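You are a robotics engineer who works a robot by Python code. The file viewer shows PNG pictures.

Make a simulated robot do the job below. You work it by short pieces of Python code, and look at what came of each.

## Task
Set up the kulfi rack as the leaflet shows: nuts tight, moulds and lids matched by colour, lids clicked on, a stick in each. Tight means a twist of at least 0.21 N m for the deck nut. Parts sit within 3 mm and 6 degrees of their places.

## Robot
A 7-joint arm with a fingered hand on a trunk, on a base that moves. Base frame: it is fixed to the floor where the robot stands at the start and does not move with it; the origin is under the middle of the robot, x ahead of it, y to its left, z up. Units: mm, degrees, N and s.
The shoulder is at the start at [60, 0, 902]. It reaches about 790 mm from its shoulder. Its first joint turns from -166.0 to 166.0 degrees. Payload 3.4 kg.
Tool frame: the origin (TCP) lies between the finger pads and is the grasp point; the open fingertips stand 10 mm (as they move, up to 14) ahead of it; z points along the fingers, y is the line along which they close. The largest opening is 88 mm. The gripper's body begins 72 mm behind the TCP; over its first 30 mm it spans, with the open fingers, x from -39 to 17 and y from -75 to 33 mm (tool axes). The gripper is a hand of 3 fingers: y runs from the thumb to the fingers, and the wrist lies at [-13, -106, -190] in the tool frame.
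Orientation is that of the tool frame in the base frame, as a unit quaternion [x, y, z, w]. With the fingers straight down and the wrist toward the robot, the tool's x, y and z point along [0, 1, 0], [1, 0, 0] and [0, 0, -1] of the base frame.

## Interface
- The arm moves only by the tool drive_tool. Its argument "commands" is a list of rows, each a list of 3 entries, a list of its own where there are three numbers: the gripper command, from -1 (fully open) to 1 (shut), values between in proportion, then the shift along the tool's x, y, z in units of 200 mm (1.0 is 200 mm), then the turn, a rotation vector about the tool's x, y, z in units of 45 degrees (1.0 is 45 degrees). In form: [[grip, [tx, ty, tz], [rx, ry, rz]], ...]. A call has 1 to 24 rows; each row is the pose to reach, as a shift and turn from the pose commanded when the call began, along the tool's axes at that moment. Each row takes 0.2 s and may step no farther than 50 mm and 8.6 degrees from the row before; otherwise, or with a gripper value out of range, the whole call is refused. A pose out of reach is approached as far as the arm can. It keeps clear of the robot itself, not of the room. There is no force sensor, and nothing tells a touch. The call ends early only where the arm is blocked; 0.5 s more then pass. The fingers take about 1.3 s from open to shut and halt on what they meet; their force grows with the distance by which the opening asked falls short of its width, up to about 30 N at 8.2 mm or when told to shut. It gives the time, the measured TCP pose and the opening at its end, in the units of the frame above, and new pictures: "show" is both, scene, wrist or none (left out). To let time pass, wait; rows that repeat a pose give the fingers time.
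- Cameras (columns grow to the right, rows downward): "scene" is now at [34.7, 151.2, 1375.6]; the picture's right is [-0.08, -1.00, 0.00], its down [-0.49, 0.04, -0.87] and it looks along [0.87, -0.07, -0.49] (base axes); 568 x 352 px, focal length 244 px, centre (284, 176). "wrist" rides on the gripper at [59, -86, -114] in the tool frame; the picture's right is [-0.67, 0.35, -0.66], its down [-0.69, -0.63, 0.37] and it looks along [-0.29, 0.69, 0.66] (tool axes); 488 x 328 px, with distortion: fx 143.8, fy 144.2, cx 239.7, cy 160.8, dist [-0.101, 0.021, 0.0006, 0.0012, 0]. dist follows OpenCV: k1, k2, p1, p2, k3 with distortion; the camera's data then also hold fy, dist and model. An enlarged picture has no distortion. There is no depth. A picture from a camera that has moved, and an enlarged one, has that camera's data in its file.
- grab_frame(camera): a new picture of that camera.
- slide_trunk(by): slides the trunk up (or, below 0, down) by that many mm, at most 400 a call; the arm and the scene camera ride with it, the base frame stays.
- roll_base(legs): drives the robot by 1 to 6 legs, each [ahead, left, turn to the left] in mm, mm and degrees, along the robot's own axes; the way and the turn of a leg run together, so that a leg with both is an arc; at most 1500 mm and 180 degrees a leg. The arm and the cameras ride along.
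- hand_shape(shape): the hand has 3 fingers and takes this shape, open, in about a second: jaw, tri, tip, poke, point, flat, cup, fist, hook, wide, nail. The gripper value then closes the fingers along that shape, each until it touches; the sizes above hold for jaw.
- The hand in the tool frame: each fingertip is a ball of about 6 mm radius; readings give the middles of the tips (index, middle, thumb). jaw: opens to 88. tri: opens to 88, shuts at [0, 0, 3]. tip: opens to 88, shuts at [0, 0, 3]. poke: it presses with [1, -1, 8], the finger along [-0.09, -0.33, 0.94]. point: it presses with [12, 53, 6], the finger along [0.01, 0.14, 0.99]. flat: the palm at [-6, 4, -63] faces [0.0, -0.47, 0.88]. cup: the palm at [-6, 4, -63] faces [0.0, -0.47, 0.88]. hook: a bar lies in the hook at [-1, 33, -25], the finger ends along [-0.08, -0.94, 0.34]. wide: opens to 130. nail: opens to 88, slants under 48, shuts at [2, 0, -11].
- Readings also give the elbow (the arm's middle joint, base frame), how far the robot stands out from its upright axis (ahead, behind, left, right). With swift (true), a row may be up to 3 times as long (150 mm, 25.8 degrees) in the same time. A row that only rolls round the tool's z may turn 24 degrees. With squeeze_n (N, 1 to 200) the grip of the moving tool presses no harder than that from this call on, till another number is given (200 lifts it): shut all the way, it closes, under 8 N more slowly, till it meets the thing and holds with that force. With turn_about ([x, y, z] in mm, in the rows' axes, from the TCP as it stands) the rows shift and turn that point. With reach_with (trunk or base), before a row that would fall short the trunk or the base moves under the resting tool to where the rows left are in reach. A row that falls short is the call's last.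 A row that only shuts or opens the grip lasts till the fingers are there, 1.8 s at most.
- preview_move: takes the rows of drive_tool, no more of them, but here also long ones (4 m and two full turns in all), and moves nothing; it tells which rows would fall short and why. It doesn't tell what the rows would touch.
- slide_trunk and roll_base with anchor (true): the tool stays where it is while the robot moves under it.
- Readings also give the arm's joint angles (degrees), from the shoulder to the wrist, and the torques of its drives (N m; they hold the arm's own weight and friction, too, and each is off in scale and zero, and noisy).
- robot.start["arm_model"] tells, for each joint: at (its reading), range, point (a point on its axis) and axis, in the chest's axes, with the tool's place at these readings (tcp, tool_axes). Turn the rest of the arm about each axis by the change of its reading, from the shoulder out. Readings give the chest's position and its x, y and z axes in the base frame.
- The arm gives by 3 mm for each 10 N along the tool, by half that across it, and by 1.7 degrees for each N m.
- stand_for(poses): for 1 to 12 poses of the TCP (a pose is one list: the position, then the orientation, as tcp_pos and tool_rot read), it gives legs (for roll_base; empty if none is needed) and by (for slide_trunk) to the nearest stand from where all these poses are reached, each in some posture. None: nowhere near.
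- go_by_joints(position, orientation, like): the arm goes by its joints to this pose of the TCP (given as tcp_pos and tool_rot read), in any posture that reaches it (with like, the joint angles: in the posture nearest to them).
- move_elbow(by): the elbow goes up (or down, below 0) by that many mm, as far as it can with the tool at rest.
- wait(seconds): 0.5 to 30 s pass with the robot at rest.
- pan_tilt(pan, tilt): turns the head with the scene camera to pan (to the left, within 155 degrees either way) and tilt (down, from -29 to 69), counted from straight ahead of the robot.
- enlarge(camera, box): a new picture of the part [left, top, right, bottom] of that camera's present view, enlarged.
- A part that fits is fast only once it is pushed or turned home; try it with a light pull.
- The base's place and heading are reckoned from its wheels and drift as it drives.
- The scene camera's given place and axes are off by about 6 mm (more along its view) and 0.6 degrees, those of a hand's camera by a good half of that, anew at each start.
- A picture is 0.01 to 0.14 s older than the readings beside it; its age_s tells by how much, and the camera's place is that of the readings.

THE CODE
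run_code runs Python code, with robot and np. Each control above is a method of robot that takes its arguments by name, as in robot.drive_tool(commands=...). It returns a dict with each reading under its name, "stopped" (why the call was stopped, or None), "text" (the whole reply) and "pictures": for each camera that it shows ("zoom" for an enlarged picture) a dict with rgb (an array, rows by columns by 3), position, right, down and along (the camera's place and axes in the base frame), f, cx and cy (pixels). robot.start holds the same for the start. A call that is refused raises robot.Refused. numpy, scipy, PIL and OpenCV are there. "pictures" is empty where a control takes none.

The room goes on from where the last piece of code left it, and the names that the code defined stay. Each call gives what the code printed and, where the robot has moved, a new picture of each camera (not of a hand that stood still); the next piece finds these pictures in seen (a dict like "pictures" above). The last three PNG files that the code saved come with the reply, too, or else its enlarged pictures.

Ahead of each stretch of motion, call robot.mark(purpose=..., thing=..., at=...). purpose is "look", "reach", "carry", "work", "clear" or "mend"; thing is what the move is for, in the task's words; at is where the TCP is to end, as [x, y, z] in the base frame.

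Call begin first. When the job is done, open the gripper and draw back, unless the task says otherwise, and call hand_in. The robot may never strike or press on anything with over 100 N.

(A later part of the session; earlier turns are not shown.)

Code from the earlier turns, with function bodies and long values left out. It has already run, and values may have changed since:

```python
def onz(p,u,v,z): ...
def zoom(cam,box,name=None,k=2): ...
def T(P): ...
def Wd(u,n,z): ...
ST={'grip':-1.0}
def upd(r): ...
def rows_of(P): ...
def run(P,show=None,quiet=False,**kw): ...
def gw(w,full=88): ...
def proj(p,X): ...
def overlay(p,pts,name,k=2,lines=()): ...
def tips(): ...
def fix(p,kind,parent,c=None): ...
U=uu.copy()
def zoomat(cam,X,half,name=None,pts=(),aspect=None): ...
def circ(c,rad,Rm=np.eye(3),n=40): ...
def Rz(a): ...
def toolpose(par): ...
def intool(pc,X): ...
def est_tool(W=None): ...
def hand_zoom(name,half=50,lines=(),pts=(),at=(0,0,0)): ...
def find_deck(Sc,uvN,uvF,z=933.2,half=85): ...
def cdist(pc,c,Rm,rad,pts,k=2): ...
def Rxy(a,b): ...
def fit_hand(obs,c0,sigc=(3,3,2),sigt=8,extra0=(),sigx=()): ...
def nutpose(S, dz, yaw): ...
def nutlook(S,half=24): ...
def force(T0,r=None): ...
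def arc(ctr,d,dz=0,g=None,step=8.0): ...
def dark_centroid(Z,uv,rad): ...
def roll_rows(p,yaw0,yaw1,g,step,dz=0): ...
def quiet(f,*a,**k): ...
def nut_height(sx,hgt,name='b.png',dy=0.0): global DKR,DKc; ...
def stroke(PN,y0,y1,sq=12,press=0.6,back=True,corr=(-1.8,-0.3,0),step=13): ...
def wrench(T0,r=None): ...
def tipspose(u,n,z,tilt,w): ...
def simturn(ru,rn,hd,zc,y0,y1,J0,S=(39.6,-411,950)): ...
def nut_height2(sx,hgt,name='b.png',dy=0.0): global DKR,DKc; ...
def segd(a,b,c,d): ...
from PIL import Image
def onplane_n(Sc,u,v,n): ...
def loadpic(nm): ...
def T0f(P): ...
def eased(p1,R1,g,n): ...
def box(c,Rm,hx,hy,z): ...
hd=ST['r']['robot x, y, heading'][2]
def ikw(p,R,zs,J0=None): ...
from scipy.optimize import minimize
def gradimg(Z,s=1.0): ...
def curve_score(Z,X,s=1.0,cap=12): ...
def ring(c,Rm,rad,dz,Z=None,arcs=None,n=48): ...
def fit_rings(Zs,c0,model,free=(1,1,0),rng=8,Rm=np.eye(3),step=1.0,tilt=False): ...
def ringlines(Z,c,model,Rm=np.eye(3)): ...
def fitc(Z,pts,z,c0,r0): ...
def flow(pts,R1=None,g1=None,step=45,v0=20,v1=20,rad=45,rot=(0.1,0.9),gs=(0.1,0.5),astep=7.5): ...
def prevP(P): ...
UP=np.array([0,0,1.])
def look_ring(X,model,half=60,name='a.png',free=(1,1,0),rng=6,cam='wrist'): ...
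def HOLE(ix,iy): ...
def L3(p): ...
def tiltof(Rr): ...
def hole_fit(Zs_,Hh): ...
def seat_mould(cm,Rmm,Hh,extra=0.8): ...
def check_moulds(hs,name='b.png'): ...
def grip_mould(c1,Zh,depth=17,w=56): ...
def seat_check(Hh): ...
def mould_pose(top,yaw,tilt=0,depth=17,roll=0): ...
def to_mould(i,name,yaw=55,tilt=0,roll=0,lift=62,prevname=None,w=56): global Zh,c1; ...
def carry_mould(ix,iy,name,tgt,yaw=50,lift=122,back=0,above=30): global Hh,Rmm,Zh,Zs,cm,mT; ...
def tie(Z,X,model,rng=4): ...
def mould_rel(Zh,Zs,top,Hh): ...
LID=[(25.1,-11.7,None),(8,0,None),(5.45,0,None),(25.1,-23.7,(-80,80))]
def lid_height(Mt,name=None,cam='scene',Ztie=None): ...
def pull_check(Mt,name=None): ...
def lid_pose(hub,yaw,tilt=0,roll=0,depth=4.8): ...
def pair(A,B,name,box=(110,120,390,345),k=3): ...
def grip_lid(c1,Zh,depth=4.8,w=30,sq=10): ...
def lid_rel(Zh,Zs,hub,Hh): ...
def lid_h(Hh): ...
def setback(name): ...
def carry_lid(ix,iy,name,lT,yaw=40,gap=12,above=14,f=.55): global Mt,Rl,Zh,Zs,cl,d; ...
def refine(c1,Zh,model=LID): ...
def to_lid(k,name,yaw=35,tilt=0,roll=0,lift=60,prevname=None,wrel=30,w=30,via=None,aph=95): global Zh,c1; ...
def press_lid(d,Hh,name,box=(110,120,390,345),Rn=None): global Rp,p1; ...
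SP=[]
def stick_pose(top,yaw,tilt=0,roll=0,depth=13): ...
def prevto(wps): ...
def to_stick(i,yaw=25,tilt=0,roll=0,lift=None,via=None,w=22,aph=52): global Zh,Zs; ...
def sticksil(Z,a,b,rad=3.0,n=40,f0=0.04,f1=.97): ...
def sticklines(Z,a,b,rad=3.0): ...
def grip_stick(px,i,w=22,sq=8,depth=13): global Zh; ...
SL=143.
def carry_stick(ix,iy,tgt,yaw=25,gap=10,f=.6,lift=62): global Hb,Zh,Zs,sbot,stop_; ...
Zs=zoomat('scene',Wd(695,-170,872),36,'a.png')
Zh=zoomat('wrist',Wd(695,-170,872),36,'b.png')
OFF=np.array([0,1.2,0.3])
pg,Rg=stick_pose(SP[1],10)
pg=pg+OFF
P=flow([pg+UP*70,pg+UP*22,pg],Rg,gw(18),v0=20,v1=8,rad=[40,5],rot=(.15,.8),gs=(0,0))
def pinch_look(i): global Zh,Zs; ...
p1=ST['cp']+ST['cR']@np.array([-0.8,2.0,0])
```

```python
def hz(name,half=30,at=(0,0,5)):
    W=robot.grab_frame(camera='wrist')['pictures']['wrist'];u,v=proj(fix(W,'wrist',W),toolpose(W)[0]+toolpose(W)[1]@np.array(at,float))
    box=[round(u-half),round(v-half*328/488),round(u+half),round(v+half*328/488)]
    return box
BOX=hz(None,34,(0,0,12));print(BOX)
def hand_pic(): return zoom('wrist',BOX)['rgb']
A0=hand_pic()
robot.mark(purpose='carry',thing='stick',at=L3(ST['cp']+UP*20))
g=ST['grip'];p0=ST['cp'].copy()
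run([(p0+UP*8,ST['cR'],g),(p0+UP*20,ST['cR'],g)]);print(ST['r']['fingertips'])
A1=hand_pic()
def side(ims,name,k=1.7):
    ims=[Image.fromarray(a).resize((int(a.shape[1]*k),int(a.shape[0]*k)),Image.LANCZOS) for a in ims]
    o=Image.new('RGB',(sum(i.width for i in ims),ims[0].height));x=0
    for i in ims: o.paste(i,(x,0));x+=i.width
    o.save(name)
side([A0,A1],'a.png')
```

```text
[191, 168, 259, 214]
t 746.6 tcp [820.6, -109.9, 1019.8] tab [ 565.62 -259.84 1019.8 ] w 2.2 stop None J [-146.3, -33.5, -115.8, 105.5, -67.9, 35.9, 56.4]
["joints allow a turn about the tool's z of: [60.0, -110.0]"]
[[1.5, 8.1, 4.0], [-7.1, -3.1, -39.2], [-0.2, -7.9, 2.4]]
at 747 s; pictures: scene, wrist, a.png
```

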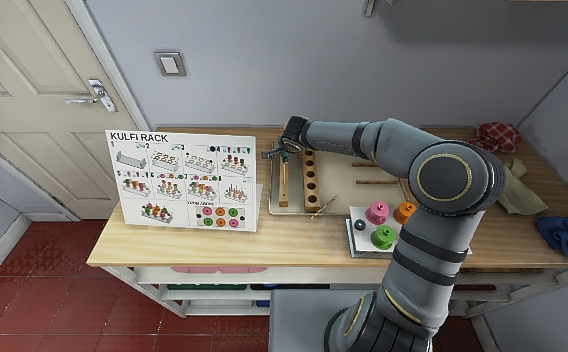

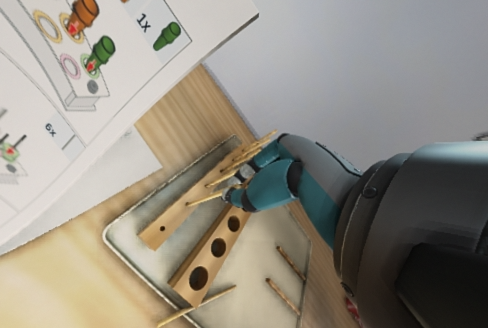

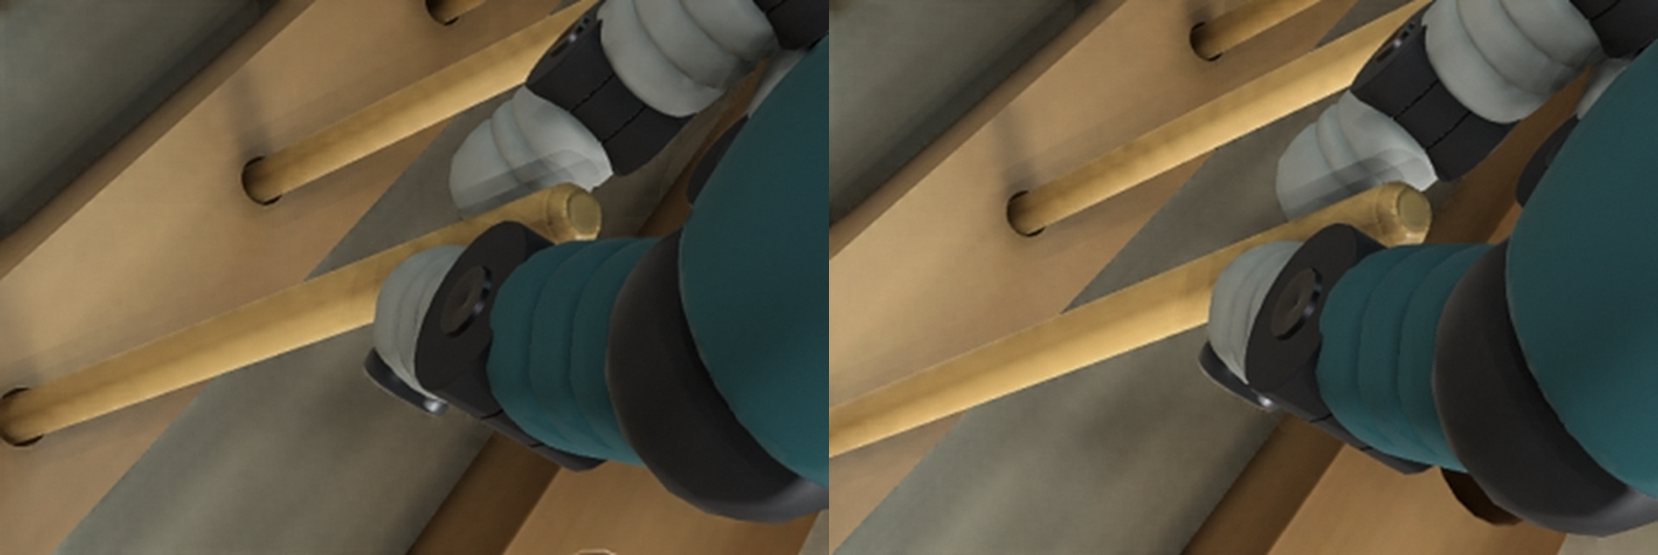

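```python
upd(robot.wait(seconds=3));A2=hand_pic();side([A1,A2],'a.png');print(ST['r']['fingertips'])
import cv2
def shift_of(A,B,box):
    a=cv2.cvtColor(A,cv2.COLOR_RGB2GRAY).astype(np.float32);b=cv2.cvtColor(B,cv2.COLOR_RGB2GRAY).astype(np.float32)
    t=a[box[1]:box[3],box[0]:box[2]];res=cv2.matchTemplate(b[box[1]-15:box[3]+15,box[0]-15:box[2]+15],t,cv2.TM_CCOEFF_NORMED);j=np.unravel_index(res.argmax(),res.shape);return j[1]-15,j[0]-15,round(float(res.max()),2)
print(shift_of(A1,A2,(318,104,358,138)),shift_of(A0,A2,(318,104,358,138)))
```

```text
[[1.8, 7.2, 3.2], [-7.3, -3.5, -42.2], [0.5, -7.7, 1.9]]
(np.int64(3), np.int64(-6), 0.95) (np.int64(4), np.int64(-6), 0.95)
at 750 s; pictures: scene, wrist, a.png
```

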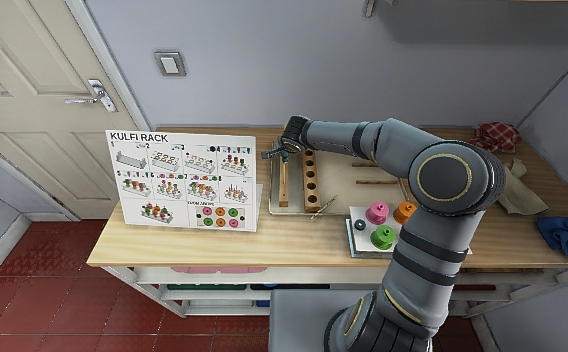

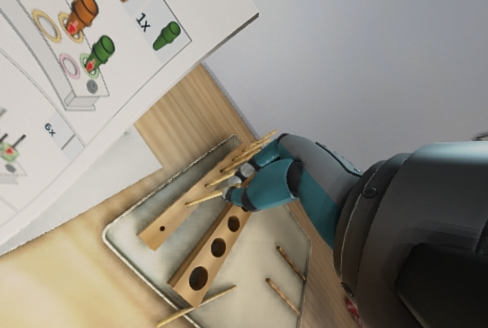

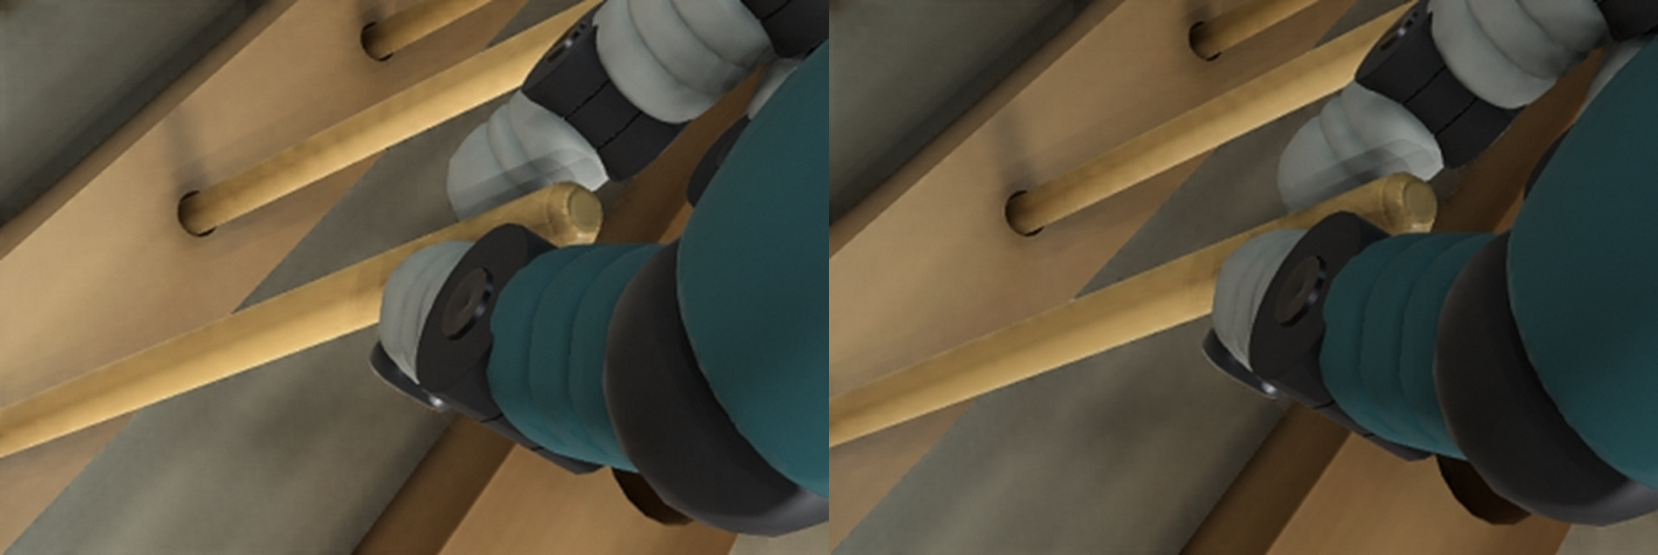

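```python
def carry_stick(ix,iy,sT,yaw=25,gap=10,f=.6,lift=62):
    global Zh,Zs,Hb,stop_,sbot
    y0=np.degrees(np.arctan2(ST['cR'][1,1],ST['cR'][0,1]));Rp=Rz(hd+yaw-y0)@ST['cR']
    Hh=HOLE(ix,iy);Hb=Hh+UP*51.0;ph=Hb+UP*(gap+SL)-Rp@sT+OFF
    p0=ST['cp'].copy();mid=p0*(1-f)+ph*f;mid[2]=ph[2]+5
    P=flow([p0+UP*lift,mid,ph],Rp,None,v0=10,v1=8,step=32,rad=[22,50],rot=(.15,.88))
    t=robot.preview_move(commands=rows_of(P[:23]+[(ph-UP*(gap+106),Rp,ST['grip'])]))['text']
    if 'every row' not in t: print(t);return False
    robot.mark(purpose='carry',thing='stick',at=L3(ph-UP*(gap+103)))
    r=run(P);print(ST['r']['fingertips'],ST['cp']-ST['p'],T(ST['r']['elbow']))
    pe,Re=est_tool();stop_=pe+Re@sT;sbot=stop_-UP*SL
    Zh=zoomat('wrist',Hb+UP*5,40);Zs=zoomat('scene',Hb+UP*10,24)
    for Z_,nm in((Zh,'a.png'),(Zs,'b.png')): overlay(Z_,[],nm,lines=sticklines(Z_,stop_,sbot)+ringlines(Z_,Hb,LID))
    return True
carry_stick(1,-1,np.array([0.5,0.3,-11.]),yaw=15,lift=45)
side([A2,hand_pic()],'c.png')
```

```text
t 754.5 tcp [1200.9, -416.8, 1128.6] tab [ 998.06  -32.23 1128.6 ] w 4.1 stop None J [-49.4, -67.9, -67.2, 105.6, -42.5, 72.6, -32.4]
["joints allow a turn about the tool's z of: [20.0, -80.0]"]
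[[1.5, 7.1, 2.9], [-7.1, -2.0, -46.6], [-0.6, -7.4, 3.2]] [-0.2   0.08 -1.7 ] [ 922.17  342.1  1229.1 ]
at 754 s; pictures: scene, wrist, a.png, b.png, c.png
```

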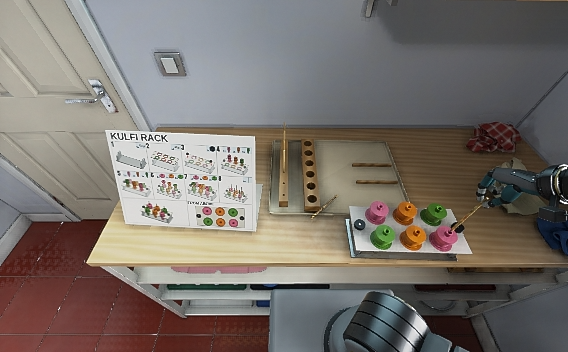

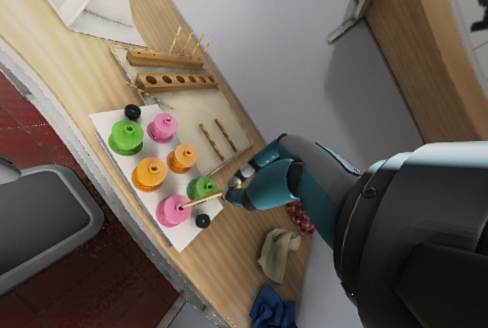

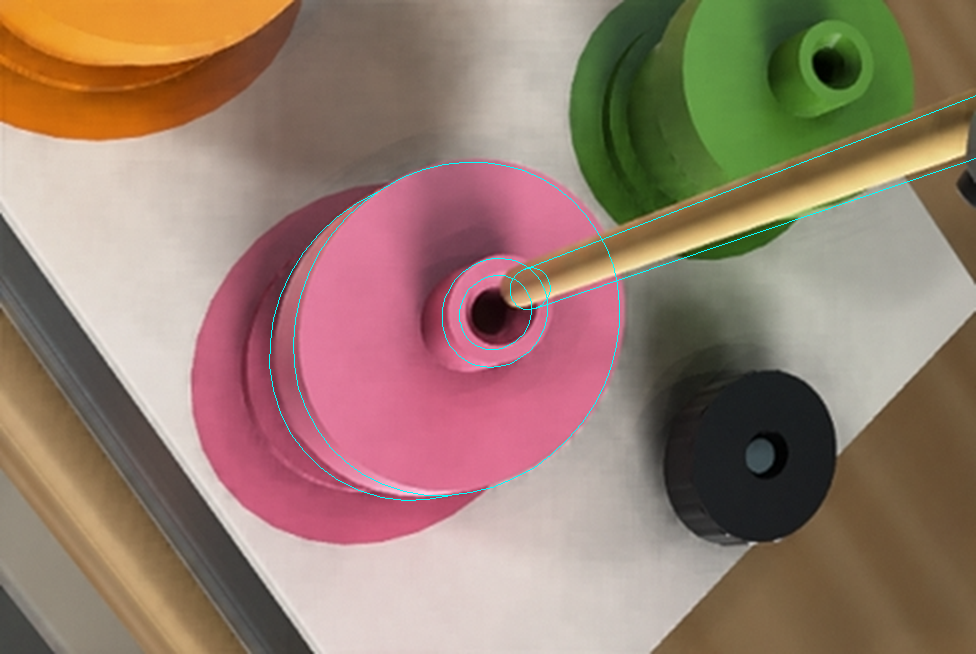

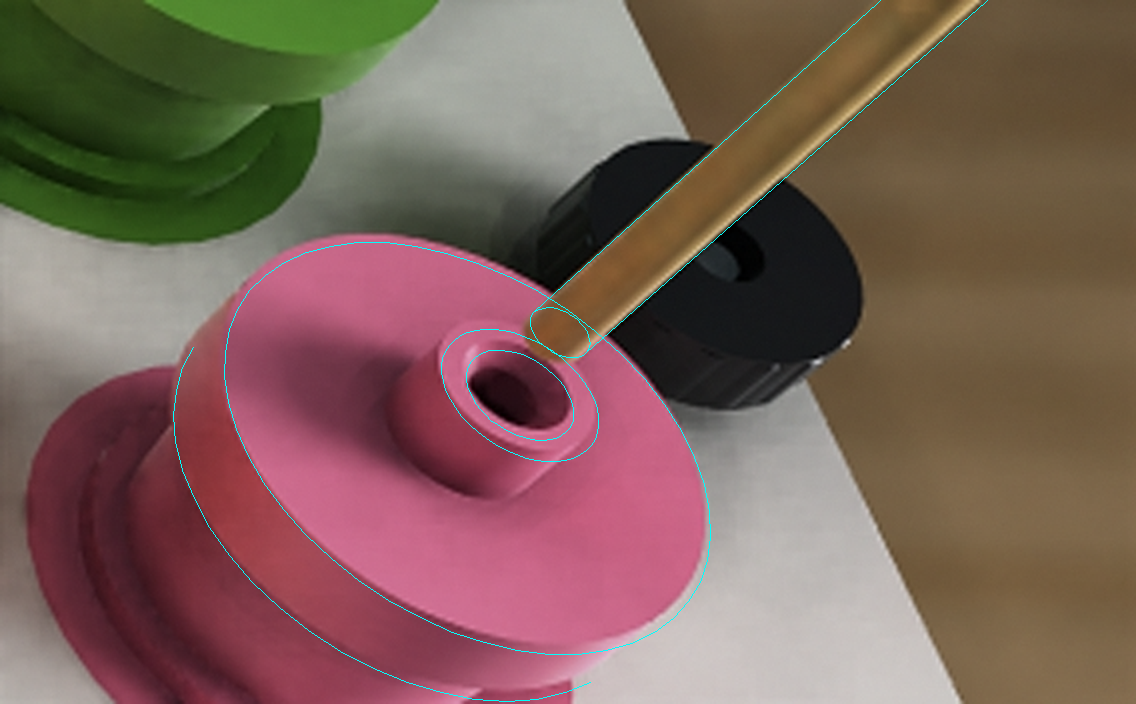

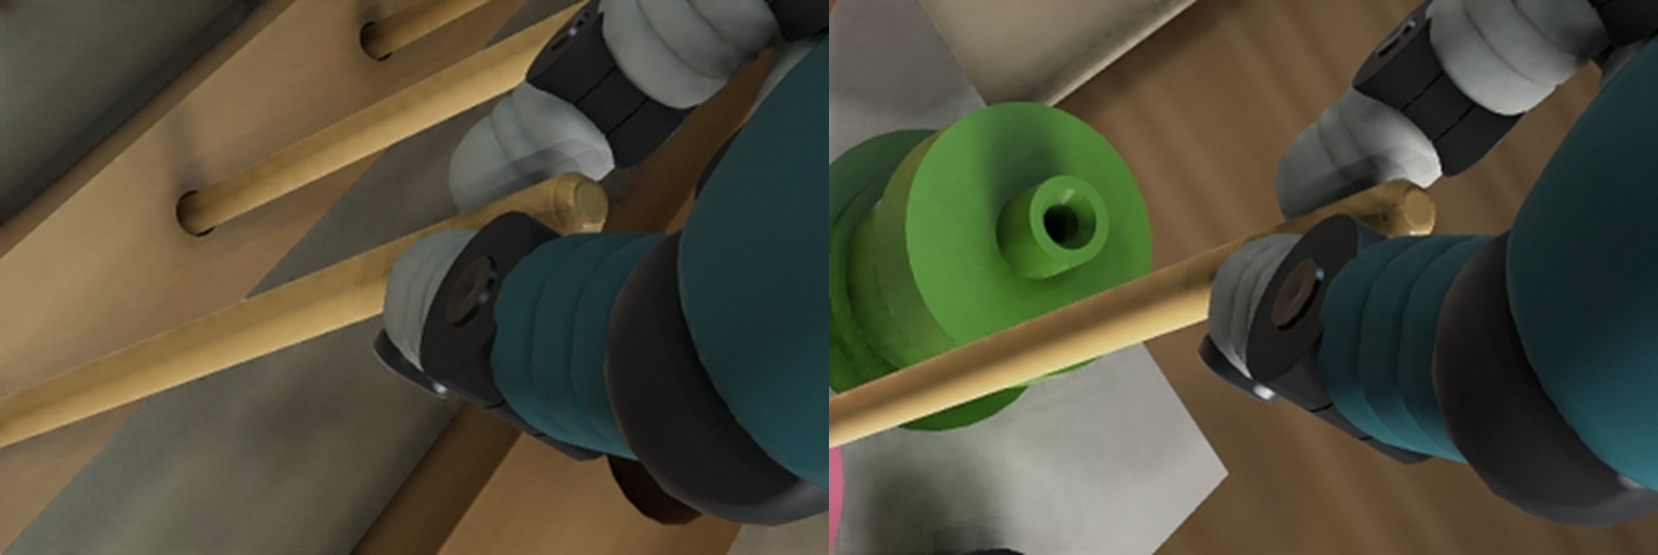

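```python
def stick_rel(Zh,Zs,Hb,top,bot,rng=7):
    A,d1,s1=tie(Zh,Hb,LID,3);B,d2,s2=tie(Zs,Hb,LID,3);top=top-d1;bot=bot-d1
    def sc(b,s):
        v=0
        for Z in (A,B):
            l1,l2=sticksil(Z,b,top,3.0,n=30,f0=.01,f1=.3);v+=curve_score(Z,l1,s)+curve_score(Z,l2,s)+2.0*curve_score(Z,ring(b,np.eye(3),3.0,0,Z,(-80,80),n=36),s)
        return v
    g=np.arange(-rng,rng+.1,1.);best=max(((sc(bot+[x,y,z],1.6),x,y,z) for x in g for y in g for z in (-4,-2,0,2,4)))
    x=np.array(best[1:],float)
    for s in (1.6,1.0): x=minimize(lambda x:-sc(bot+x,s),x,method='Nelder-Mead',options=dict(initial_simplex=np.vstack([x,x+np.eye(3)*.6]),xatol=.02,fatol=1e-3)).x
    b=bot+x;ax=(top-b)/np.linalg.norm(top-b)
    print('tie',d1,d2,round(s1,2),round(s2,2),'foot moved',x,'score',round(sc(b,1.0)/184,2),'lean',np.degrees(ax[:2]),'hub - foot',Hb-b)
    for Z_,nm in((A,'a.png'),(B,'b.png')): overlay(Z_,[],nm,lines=sticklines(Z_,top,b)+ringlines(Z_,Hb,LID))
    return Hb-b,ax
d,ax=stick_rel(Zh,Zs,Hb,stop_,sbot)
```

```text
tie [0.14 0.9  0.  ] [0.32 1.2  0.  ] 0.74 0.74 foot moved [-1.48 -0.69 -0.13] score 0.89 lean [0.59 0.28] hub - foot [  2.46  -0.09 -11.63]
at 754 s; pictures: a.png, b.png
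```

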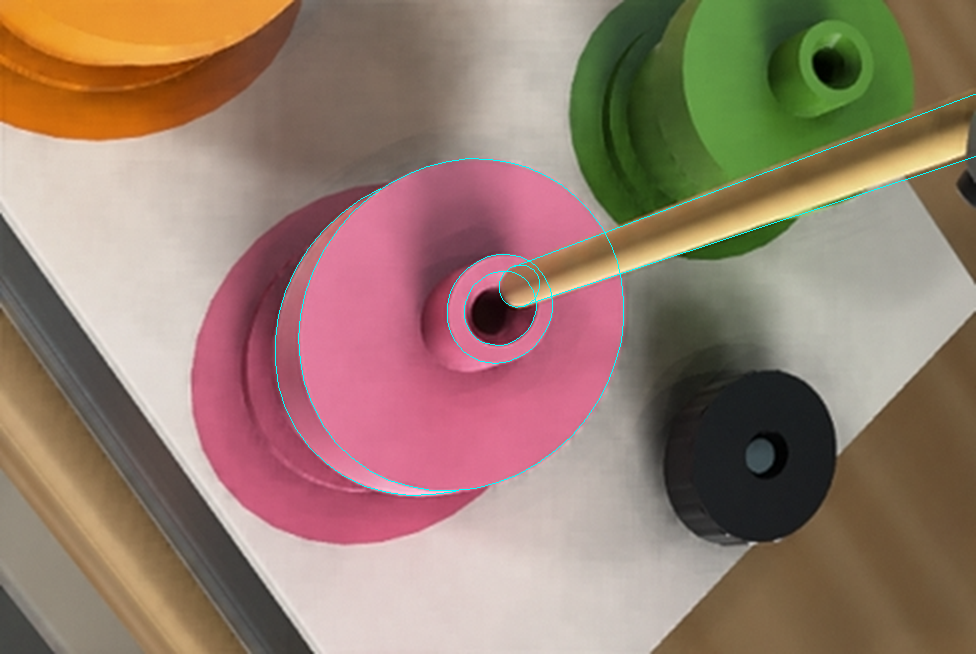

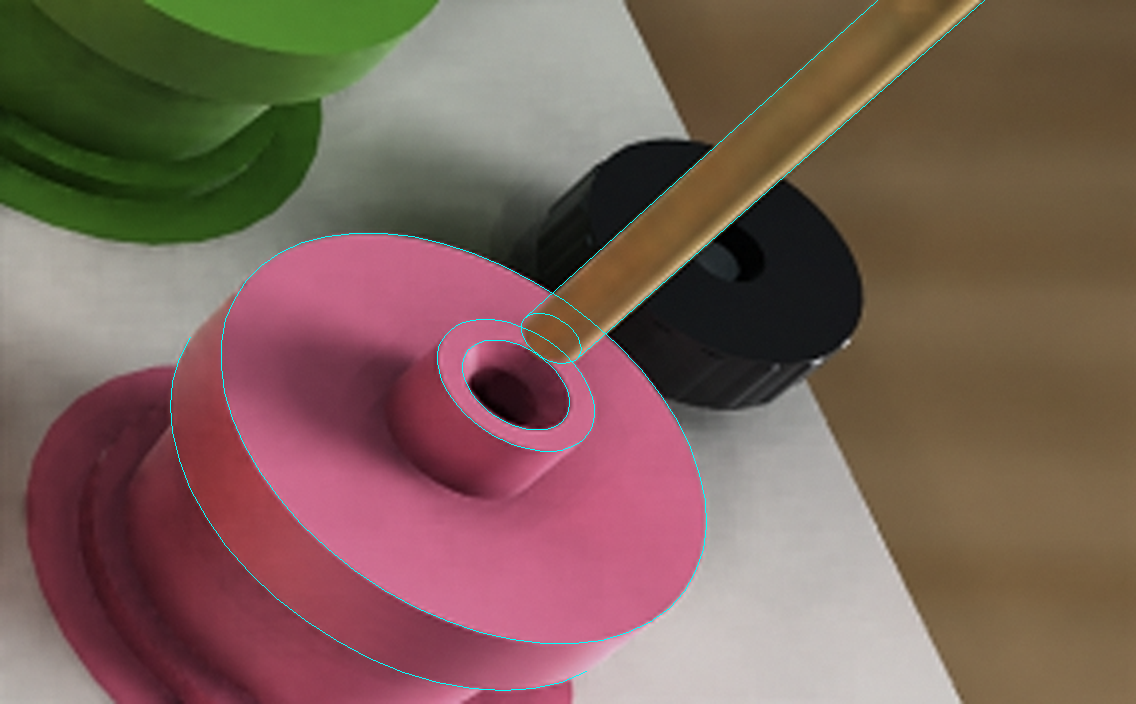

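```python
def enter_stick(d,ax):
    global pI,RI,Aref
    Aref=hand_pic();g=ST['grip'];RI=ST['cR'].copy();pI=ST['cp']+d
    robot.mark(purpose='work',thing='stick',at=L3(pI-UP*102))
    run([(pI+UP*6,RI,g),(pI+UP*3,RI,g),(pI-UP*2,RI,g),(pI-UP*8,RI,g),(pI-UP*14-ax*[1,1,0]*14,RI,g)],quiet=True)
    sh=shift_of(Aref,hand_pic(),(318,100,360,136));print('top shift',sh)
    Z=zoomat('scene',Hb+UP*10,24,'b.png');return sh
sh=enter_stick(d,ax);side([Aref,hand_pic()],'a.png')
```

```text
top shift (np.int64(1), np.int64(-1), 0.98)
at 756 s; pictures: scene, wrist, b.png, a.png
```

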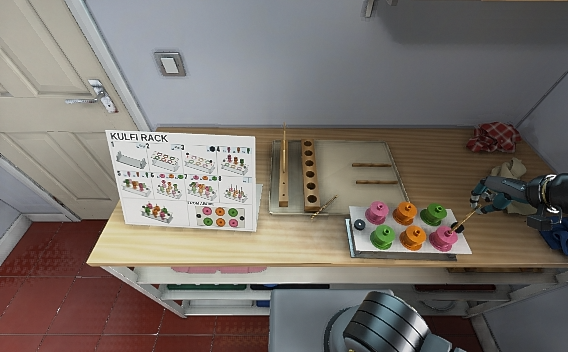

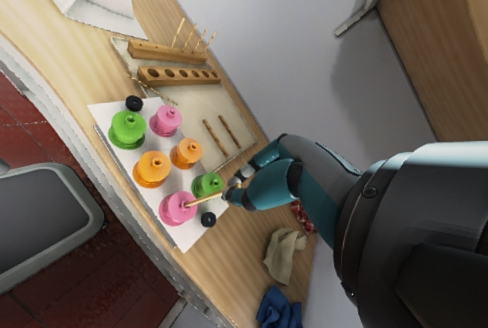

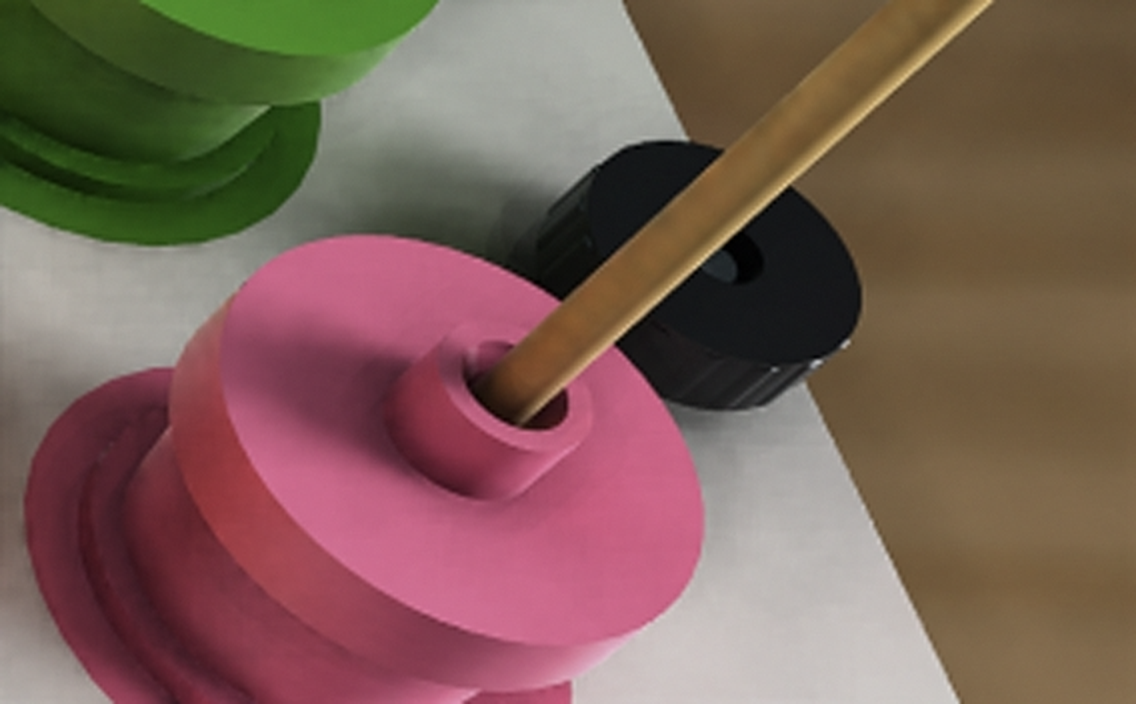

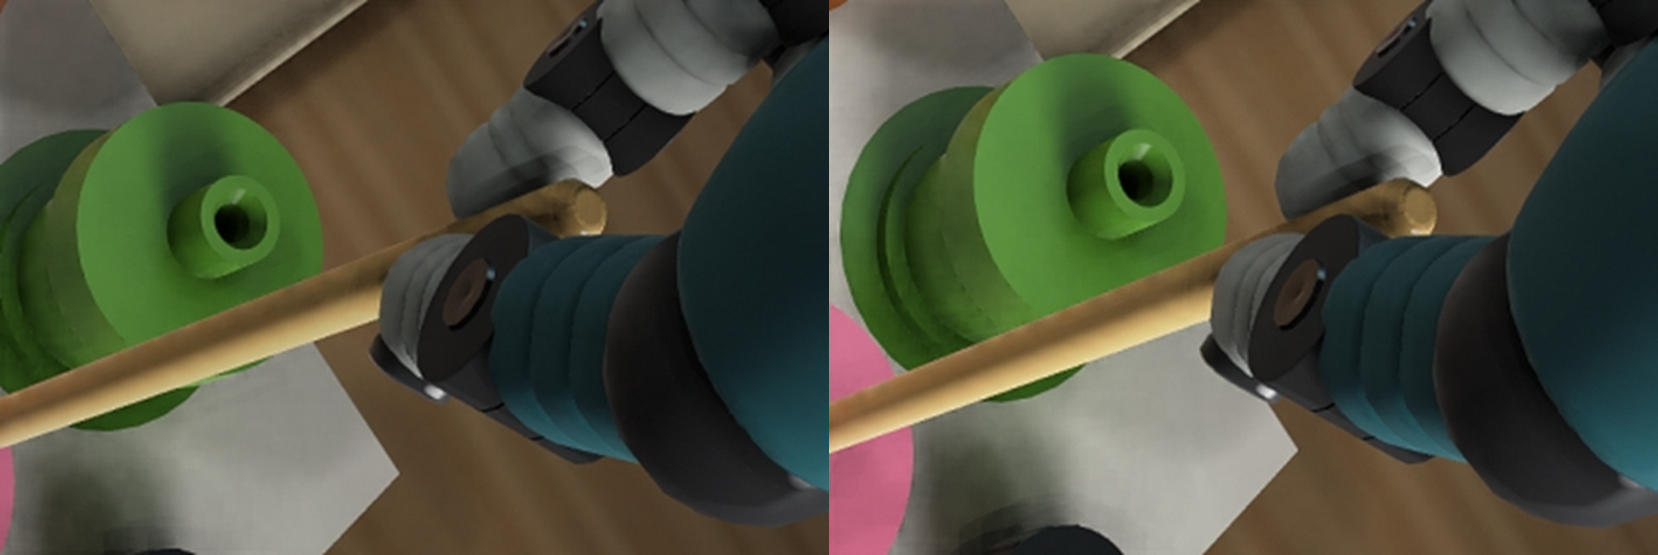

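```python
def feed(ax,zs):
    g=ST['grip'];run([(pI-UP*z-ax*[1,1,0]*min(130,z*1.3),RI,g) for z in zs],quiet=True)
    sh=shift_of(Aref,hand_pic(),(318,100,360,136));print(zs[-1],'top shift',sh,ST['r']['tcp_pos'],ST['r']['fingertips']);return sh
sh=feed(ax,[26,46,68,86,96,100])
for z in (103,106,109):
    if sh[0]>3 or sh[2]<.85: break
    sh=feed(ax,[z])
side([Aref,hand_pic()],'a.png');Z=zoomat('scene',Hb+UP*15,30,'b.png')
```

```text
100 top shift (np.int64(2), np.int64(-3), 0.92) [1201.2, -418.5, 1016.7] [[1.5, 7.1, 2.9], [-7.1, -2.0, -46.6], [0.6, -6.8, 2.8]]
103 top shift (np.int64(2), np.int64(-2), 0.92) [1201.4, -418.2, 1013.4] [[1.5, 7.1, 2.9], [-7.1, -2.0, -46.6], [0.6, -6.8, 2.8]]
106 top shift (np.int64(4), np.int64(-4), 0.8) [1201.0, -417.9, 1011.7] [[1.5, 7.1, 2.9], [-7.1, -2.0, -46.6], [0.6, -6.8, 2.8]]
at 759 s; pictures: scene, wrist, a.png, b.png
```

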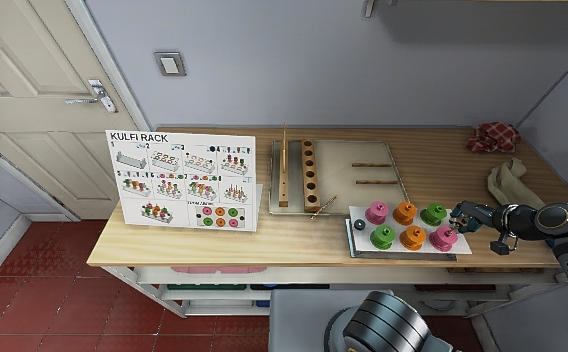

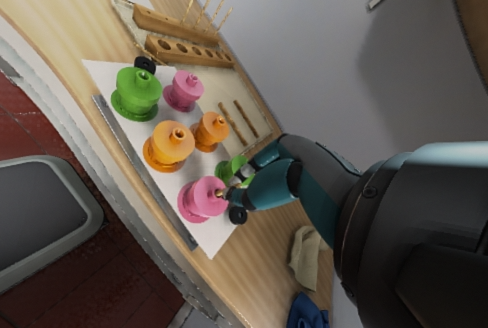

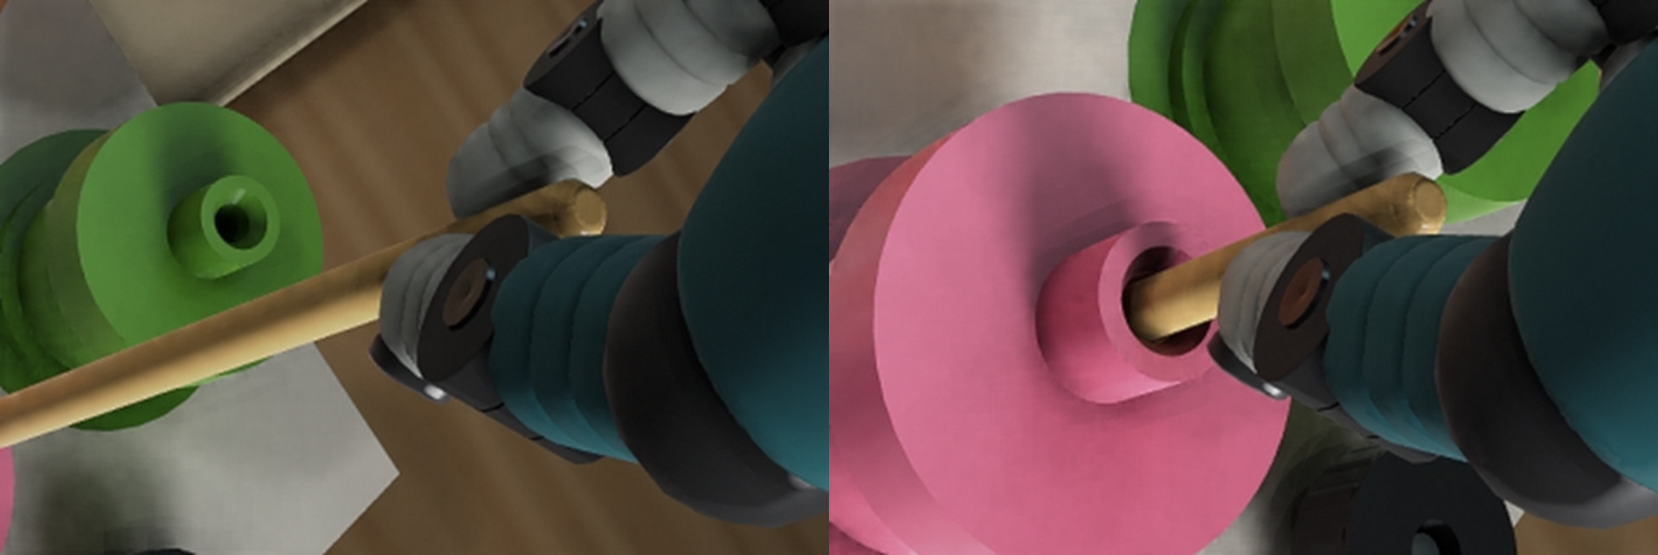

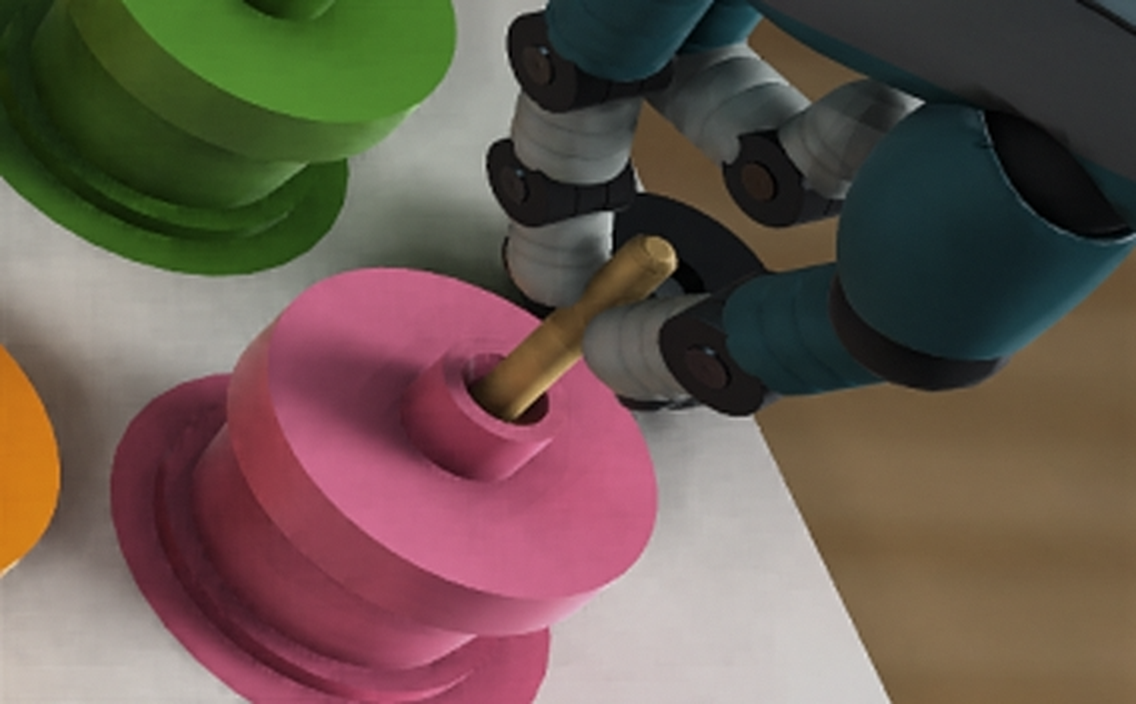

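```python
def release_stick():
    robot.mark(purpose='clear',thing='stick',at=L3(ST['cp']+UP*35))
    run([(ST['cp'],ST['cR'],gw(20))],quiet=True)
    Zs=zoomat('scene',Hb+UP*15,30);overlay(Zs,[],'c.png',lines=sticklines(Zs,Hb+UP*38,Hb))
def to_stick(i,yaw,tilt=0,roll=0,lift=38,aph=60,via=None):
    pg,Rg=stick_pose(SP[i],yaw,tilt,roll);pg=pg+OFF;p0=ST['cp'].copy()
    P=flow([p0+UP*lift]+([via] if via is not None else [])+[pg+UP*aph,pg+UP*20,pg],Rg,gw(18),v0=16,v1=8,rad=[14]+[50]*(via is not None)+[25,5],rot=(.15,.78),gs=(.2,0))
    t=robot.preview_move(commands=rows_of(P[:23]+[(pg+UP*42,Rg,gw(18))]))['text']
    if 'every row' not in t: print(t);return False
    robot.mark(purpose='reach',thing='stick',at=L3(pg-OFF))
    run(P);print(ST['r']['fingertips'],ST['cp']-est_tool()[0],T(ST['r']['elbow']));pinch_look(i);return True
release_stick()
SP=[p+U*0.5 for p in SP]
par=robot.grab_frame(camera='scene')['pictures']['scene'];print('leaflet corner',T(onz(fix(par,'scene',par),254.5,139.5,1128)))
to_stick(2,14)
```

```text
leaflet corner [ 487.41 -228.5  1128.  ]
t 764.5 tcp [829.9, -62.2, 998.4] tab [ 565.53 -308.44  998.4 ] w 18.4 stop None J [-151.2, -46.4, -118.1, 93.3, -72.8, 38.1, 47.9]
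["joints allow a turn about the tool's z of: [50.0, -80.0]"]
[[0.5, 14.6, 3.9], [-7.4, -2.3, -40.4], [0.0, -14.2, 3.7]] [0.72 0.33 1.02] [ 790.56   24.75 1287.5 ]
[-0.85 -1.71  2.43]
at 764 s; pictures: scene, wrist, c.png, a.png, b.png
```

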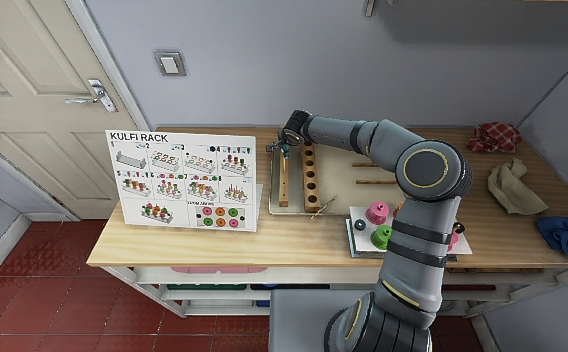

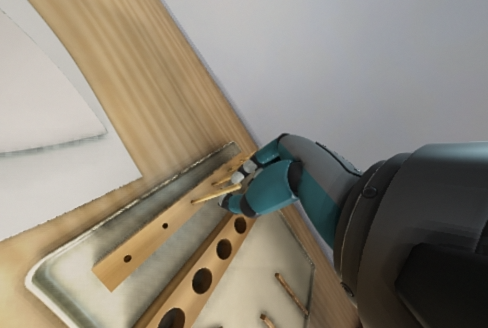

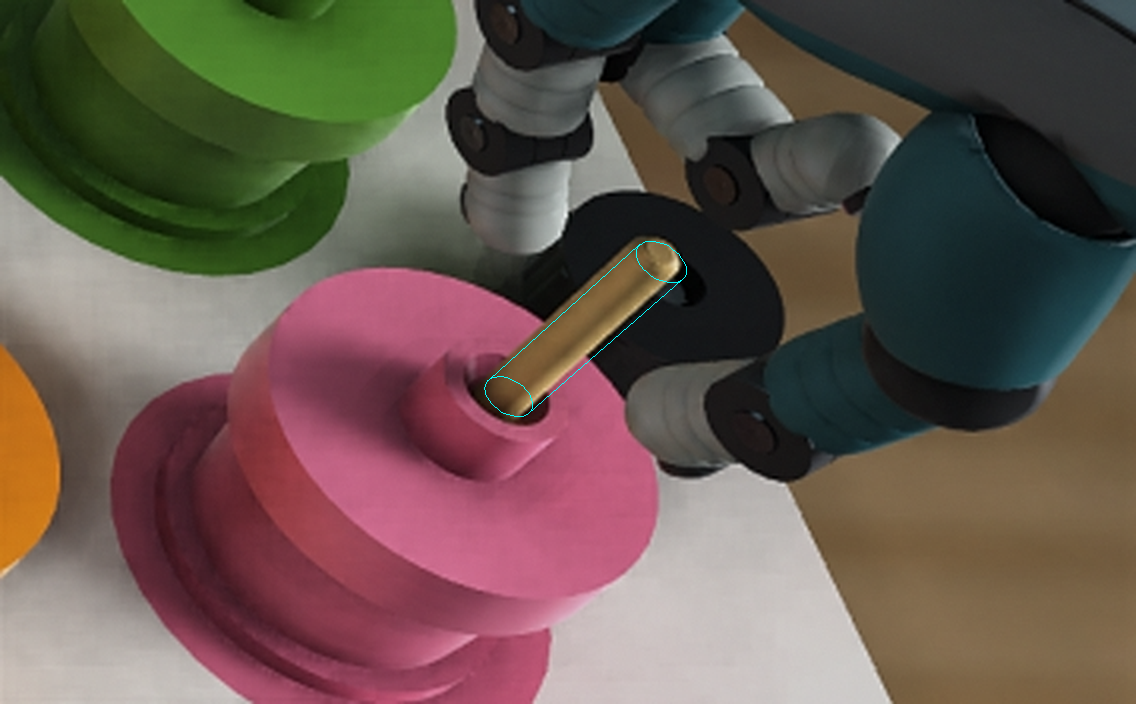

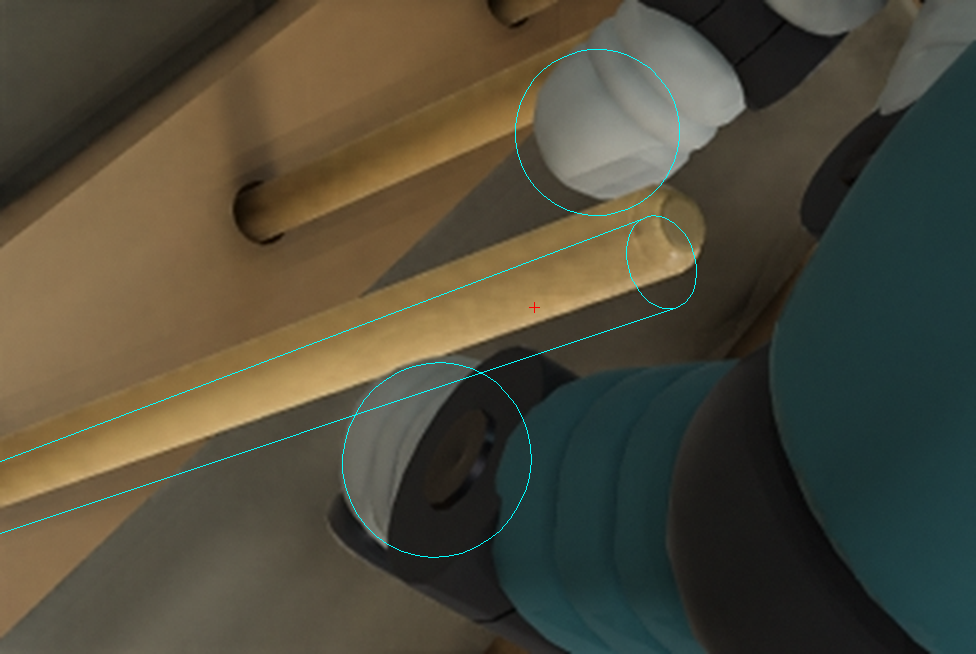

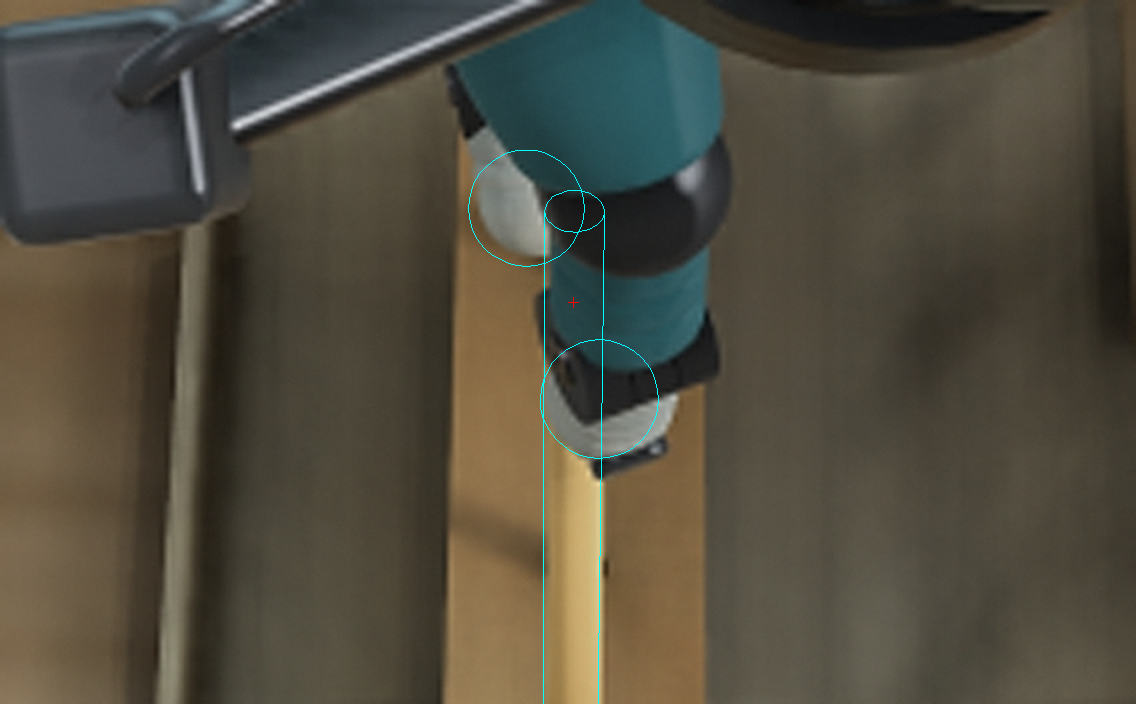

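```python
Agood=A2.copy()
def pinch(dx,dy,dz=0):
    p1=ST['cp']+ST['cR']@np.array([dx,dy,dz])
    run([(p1,ST['cR'],gw(12)),(p1,ST['cR'],gw(2.5))],squeeze_n=4,quiet=True);print(ST['r']['grip_width'],ST['r']['fingertips'])
    g=ST['grip'];p0=ST['cp'].copy();B0=hand_pic()
    robot.mark(purpose='carry',thing='stick',at=L3(p0+UP*20))
    run([(p0+UP*8,ST['cR'],g),(p0+UP*20,ST['cR'],g)],quiet=True);B1=hand_pic();print(ST['r']['fingertips'])
    print('vs good',shift_of(Agood,B0,(322,100,362,136)),shift_of(Agood,B1,(322,100,362,136)))
    side([Agood,B0,B1],'a.png',1.2)
pinch(-0.7,1.3)
```

```text
2.7 [[1.5, 8.5, 3.7], [-7.0, -3.0, -43.3], [0.5, -7.0, 1.8]]
[[1.3, 6.5, 4.0], [-7.0, -2.9, -41.7], [0.5, -7.0, 1.8]]
vs good (np.int64(0), np.int64(2), 0.96) (np.int64(-1), np.int64(3), 0.89)
at 767 s; pictures: scene, wrist, a.png
```

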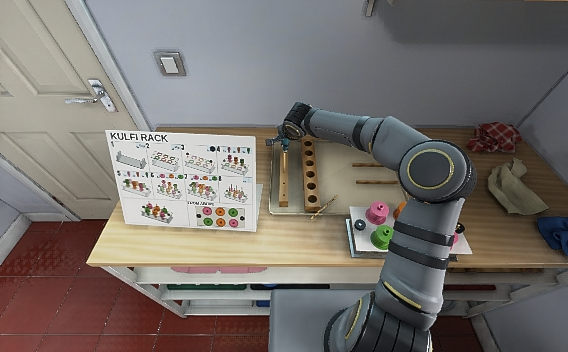

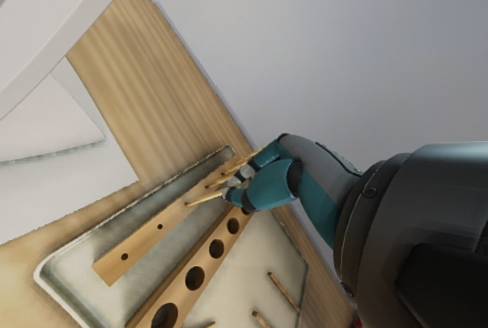

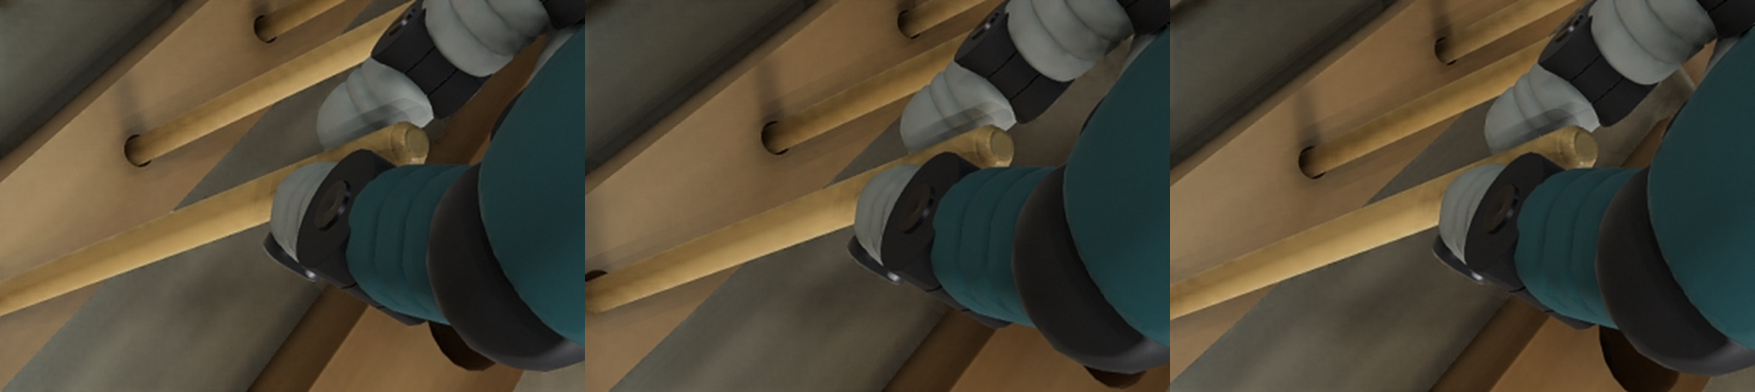

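```python
SL=143.
if carry_stick(0,-1,np.array([0.0,0.0,-11.]),yaw=20,lift=45):
    print(shift_of(Agood,hand_pic(),(322,100,362,136)))
    d,ax=stick_rel(Zh,Zs,Hb,stop_,sbot)
```

```text
t 771.8 tcp [1120.3, -398.6, 1125.9] tab [ 915.47  -34.51 1125.9 ] w 1.7 stop None J [-45.7, -68.1, -59.9, 119.6, -39.9, 69.2, -25.8]
["joints allow a turn about the tool's z of: [10.0, -130.0]"]
[[1.6, 8.2, 3.8], [-7.5, -2.2, -41.2], [1.5, -6.9, 3.5]] [0.52 0.24 1.  ] [ 914.02  353.49 1229.5 ]
(np.int64(1), np.int64(-2), 0.49)
tie [ 0.18 -0.71  0.  ] [-0.41  0.59  0.  ] 0.76 0.8 foot moved [-4.03 -6.91 -2.68] score 0.45 lean [1.58 2.71] hub - foot [ 5.11  5.2  -6.58]
at 772 s; pictures: scene, wrist, a.png, b.png
```

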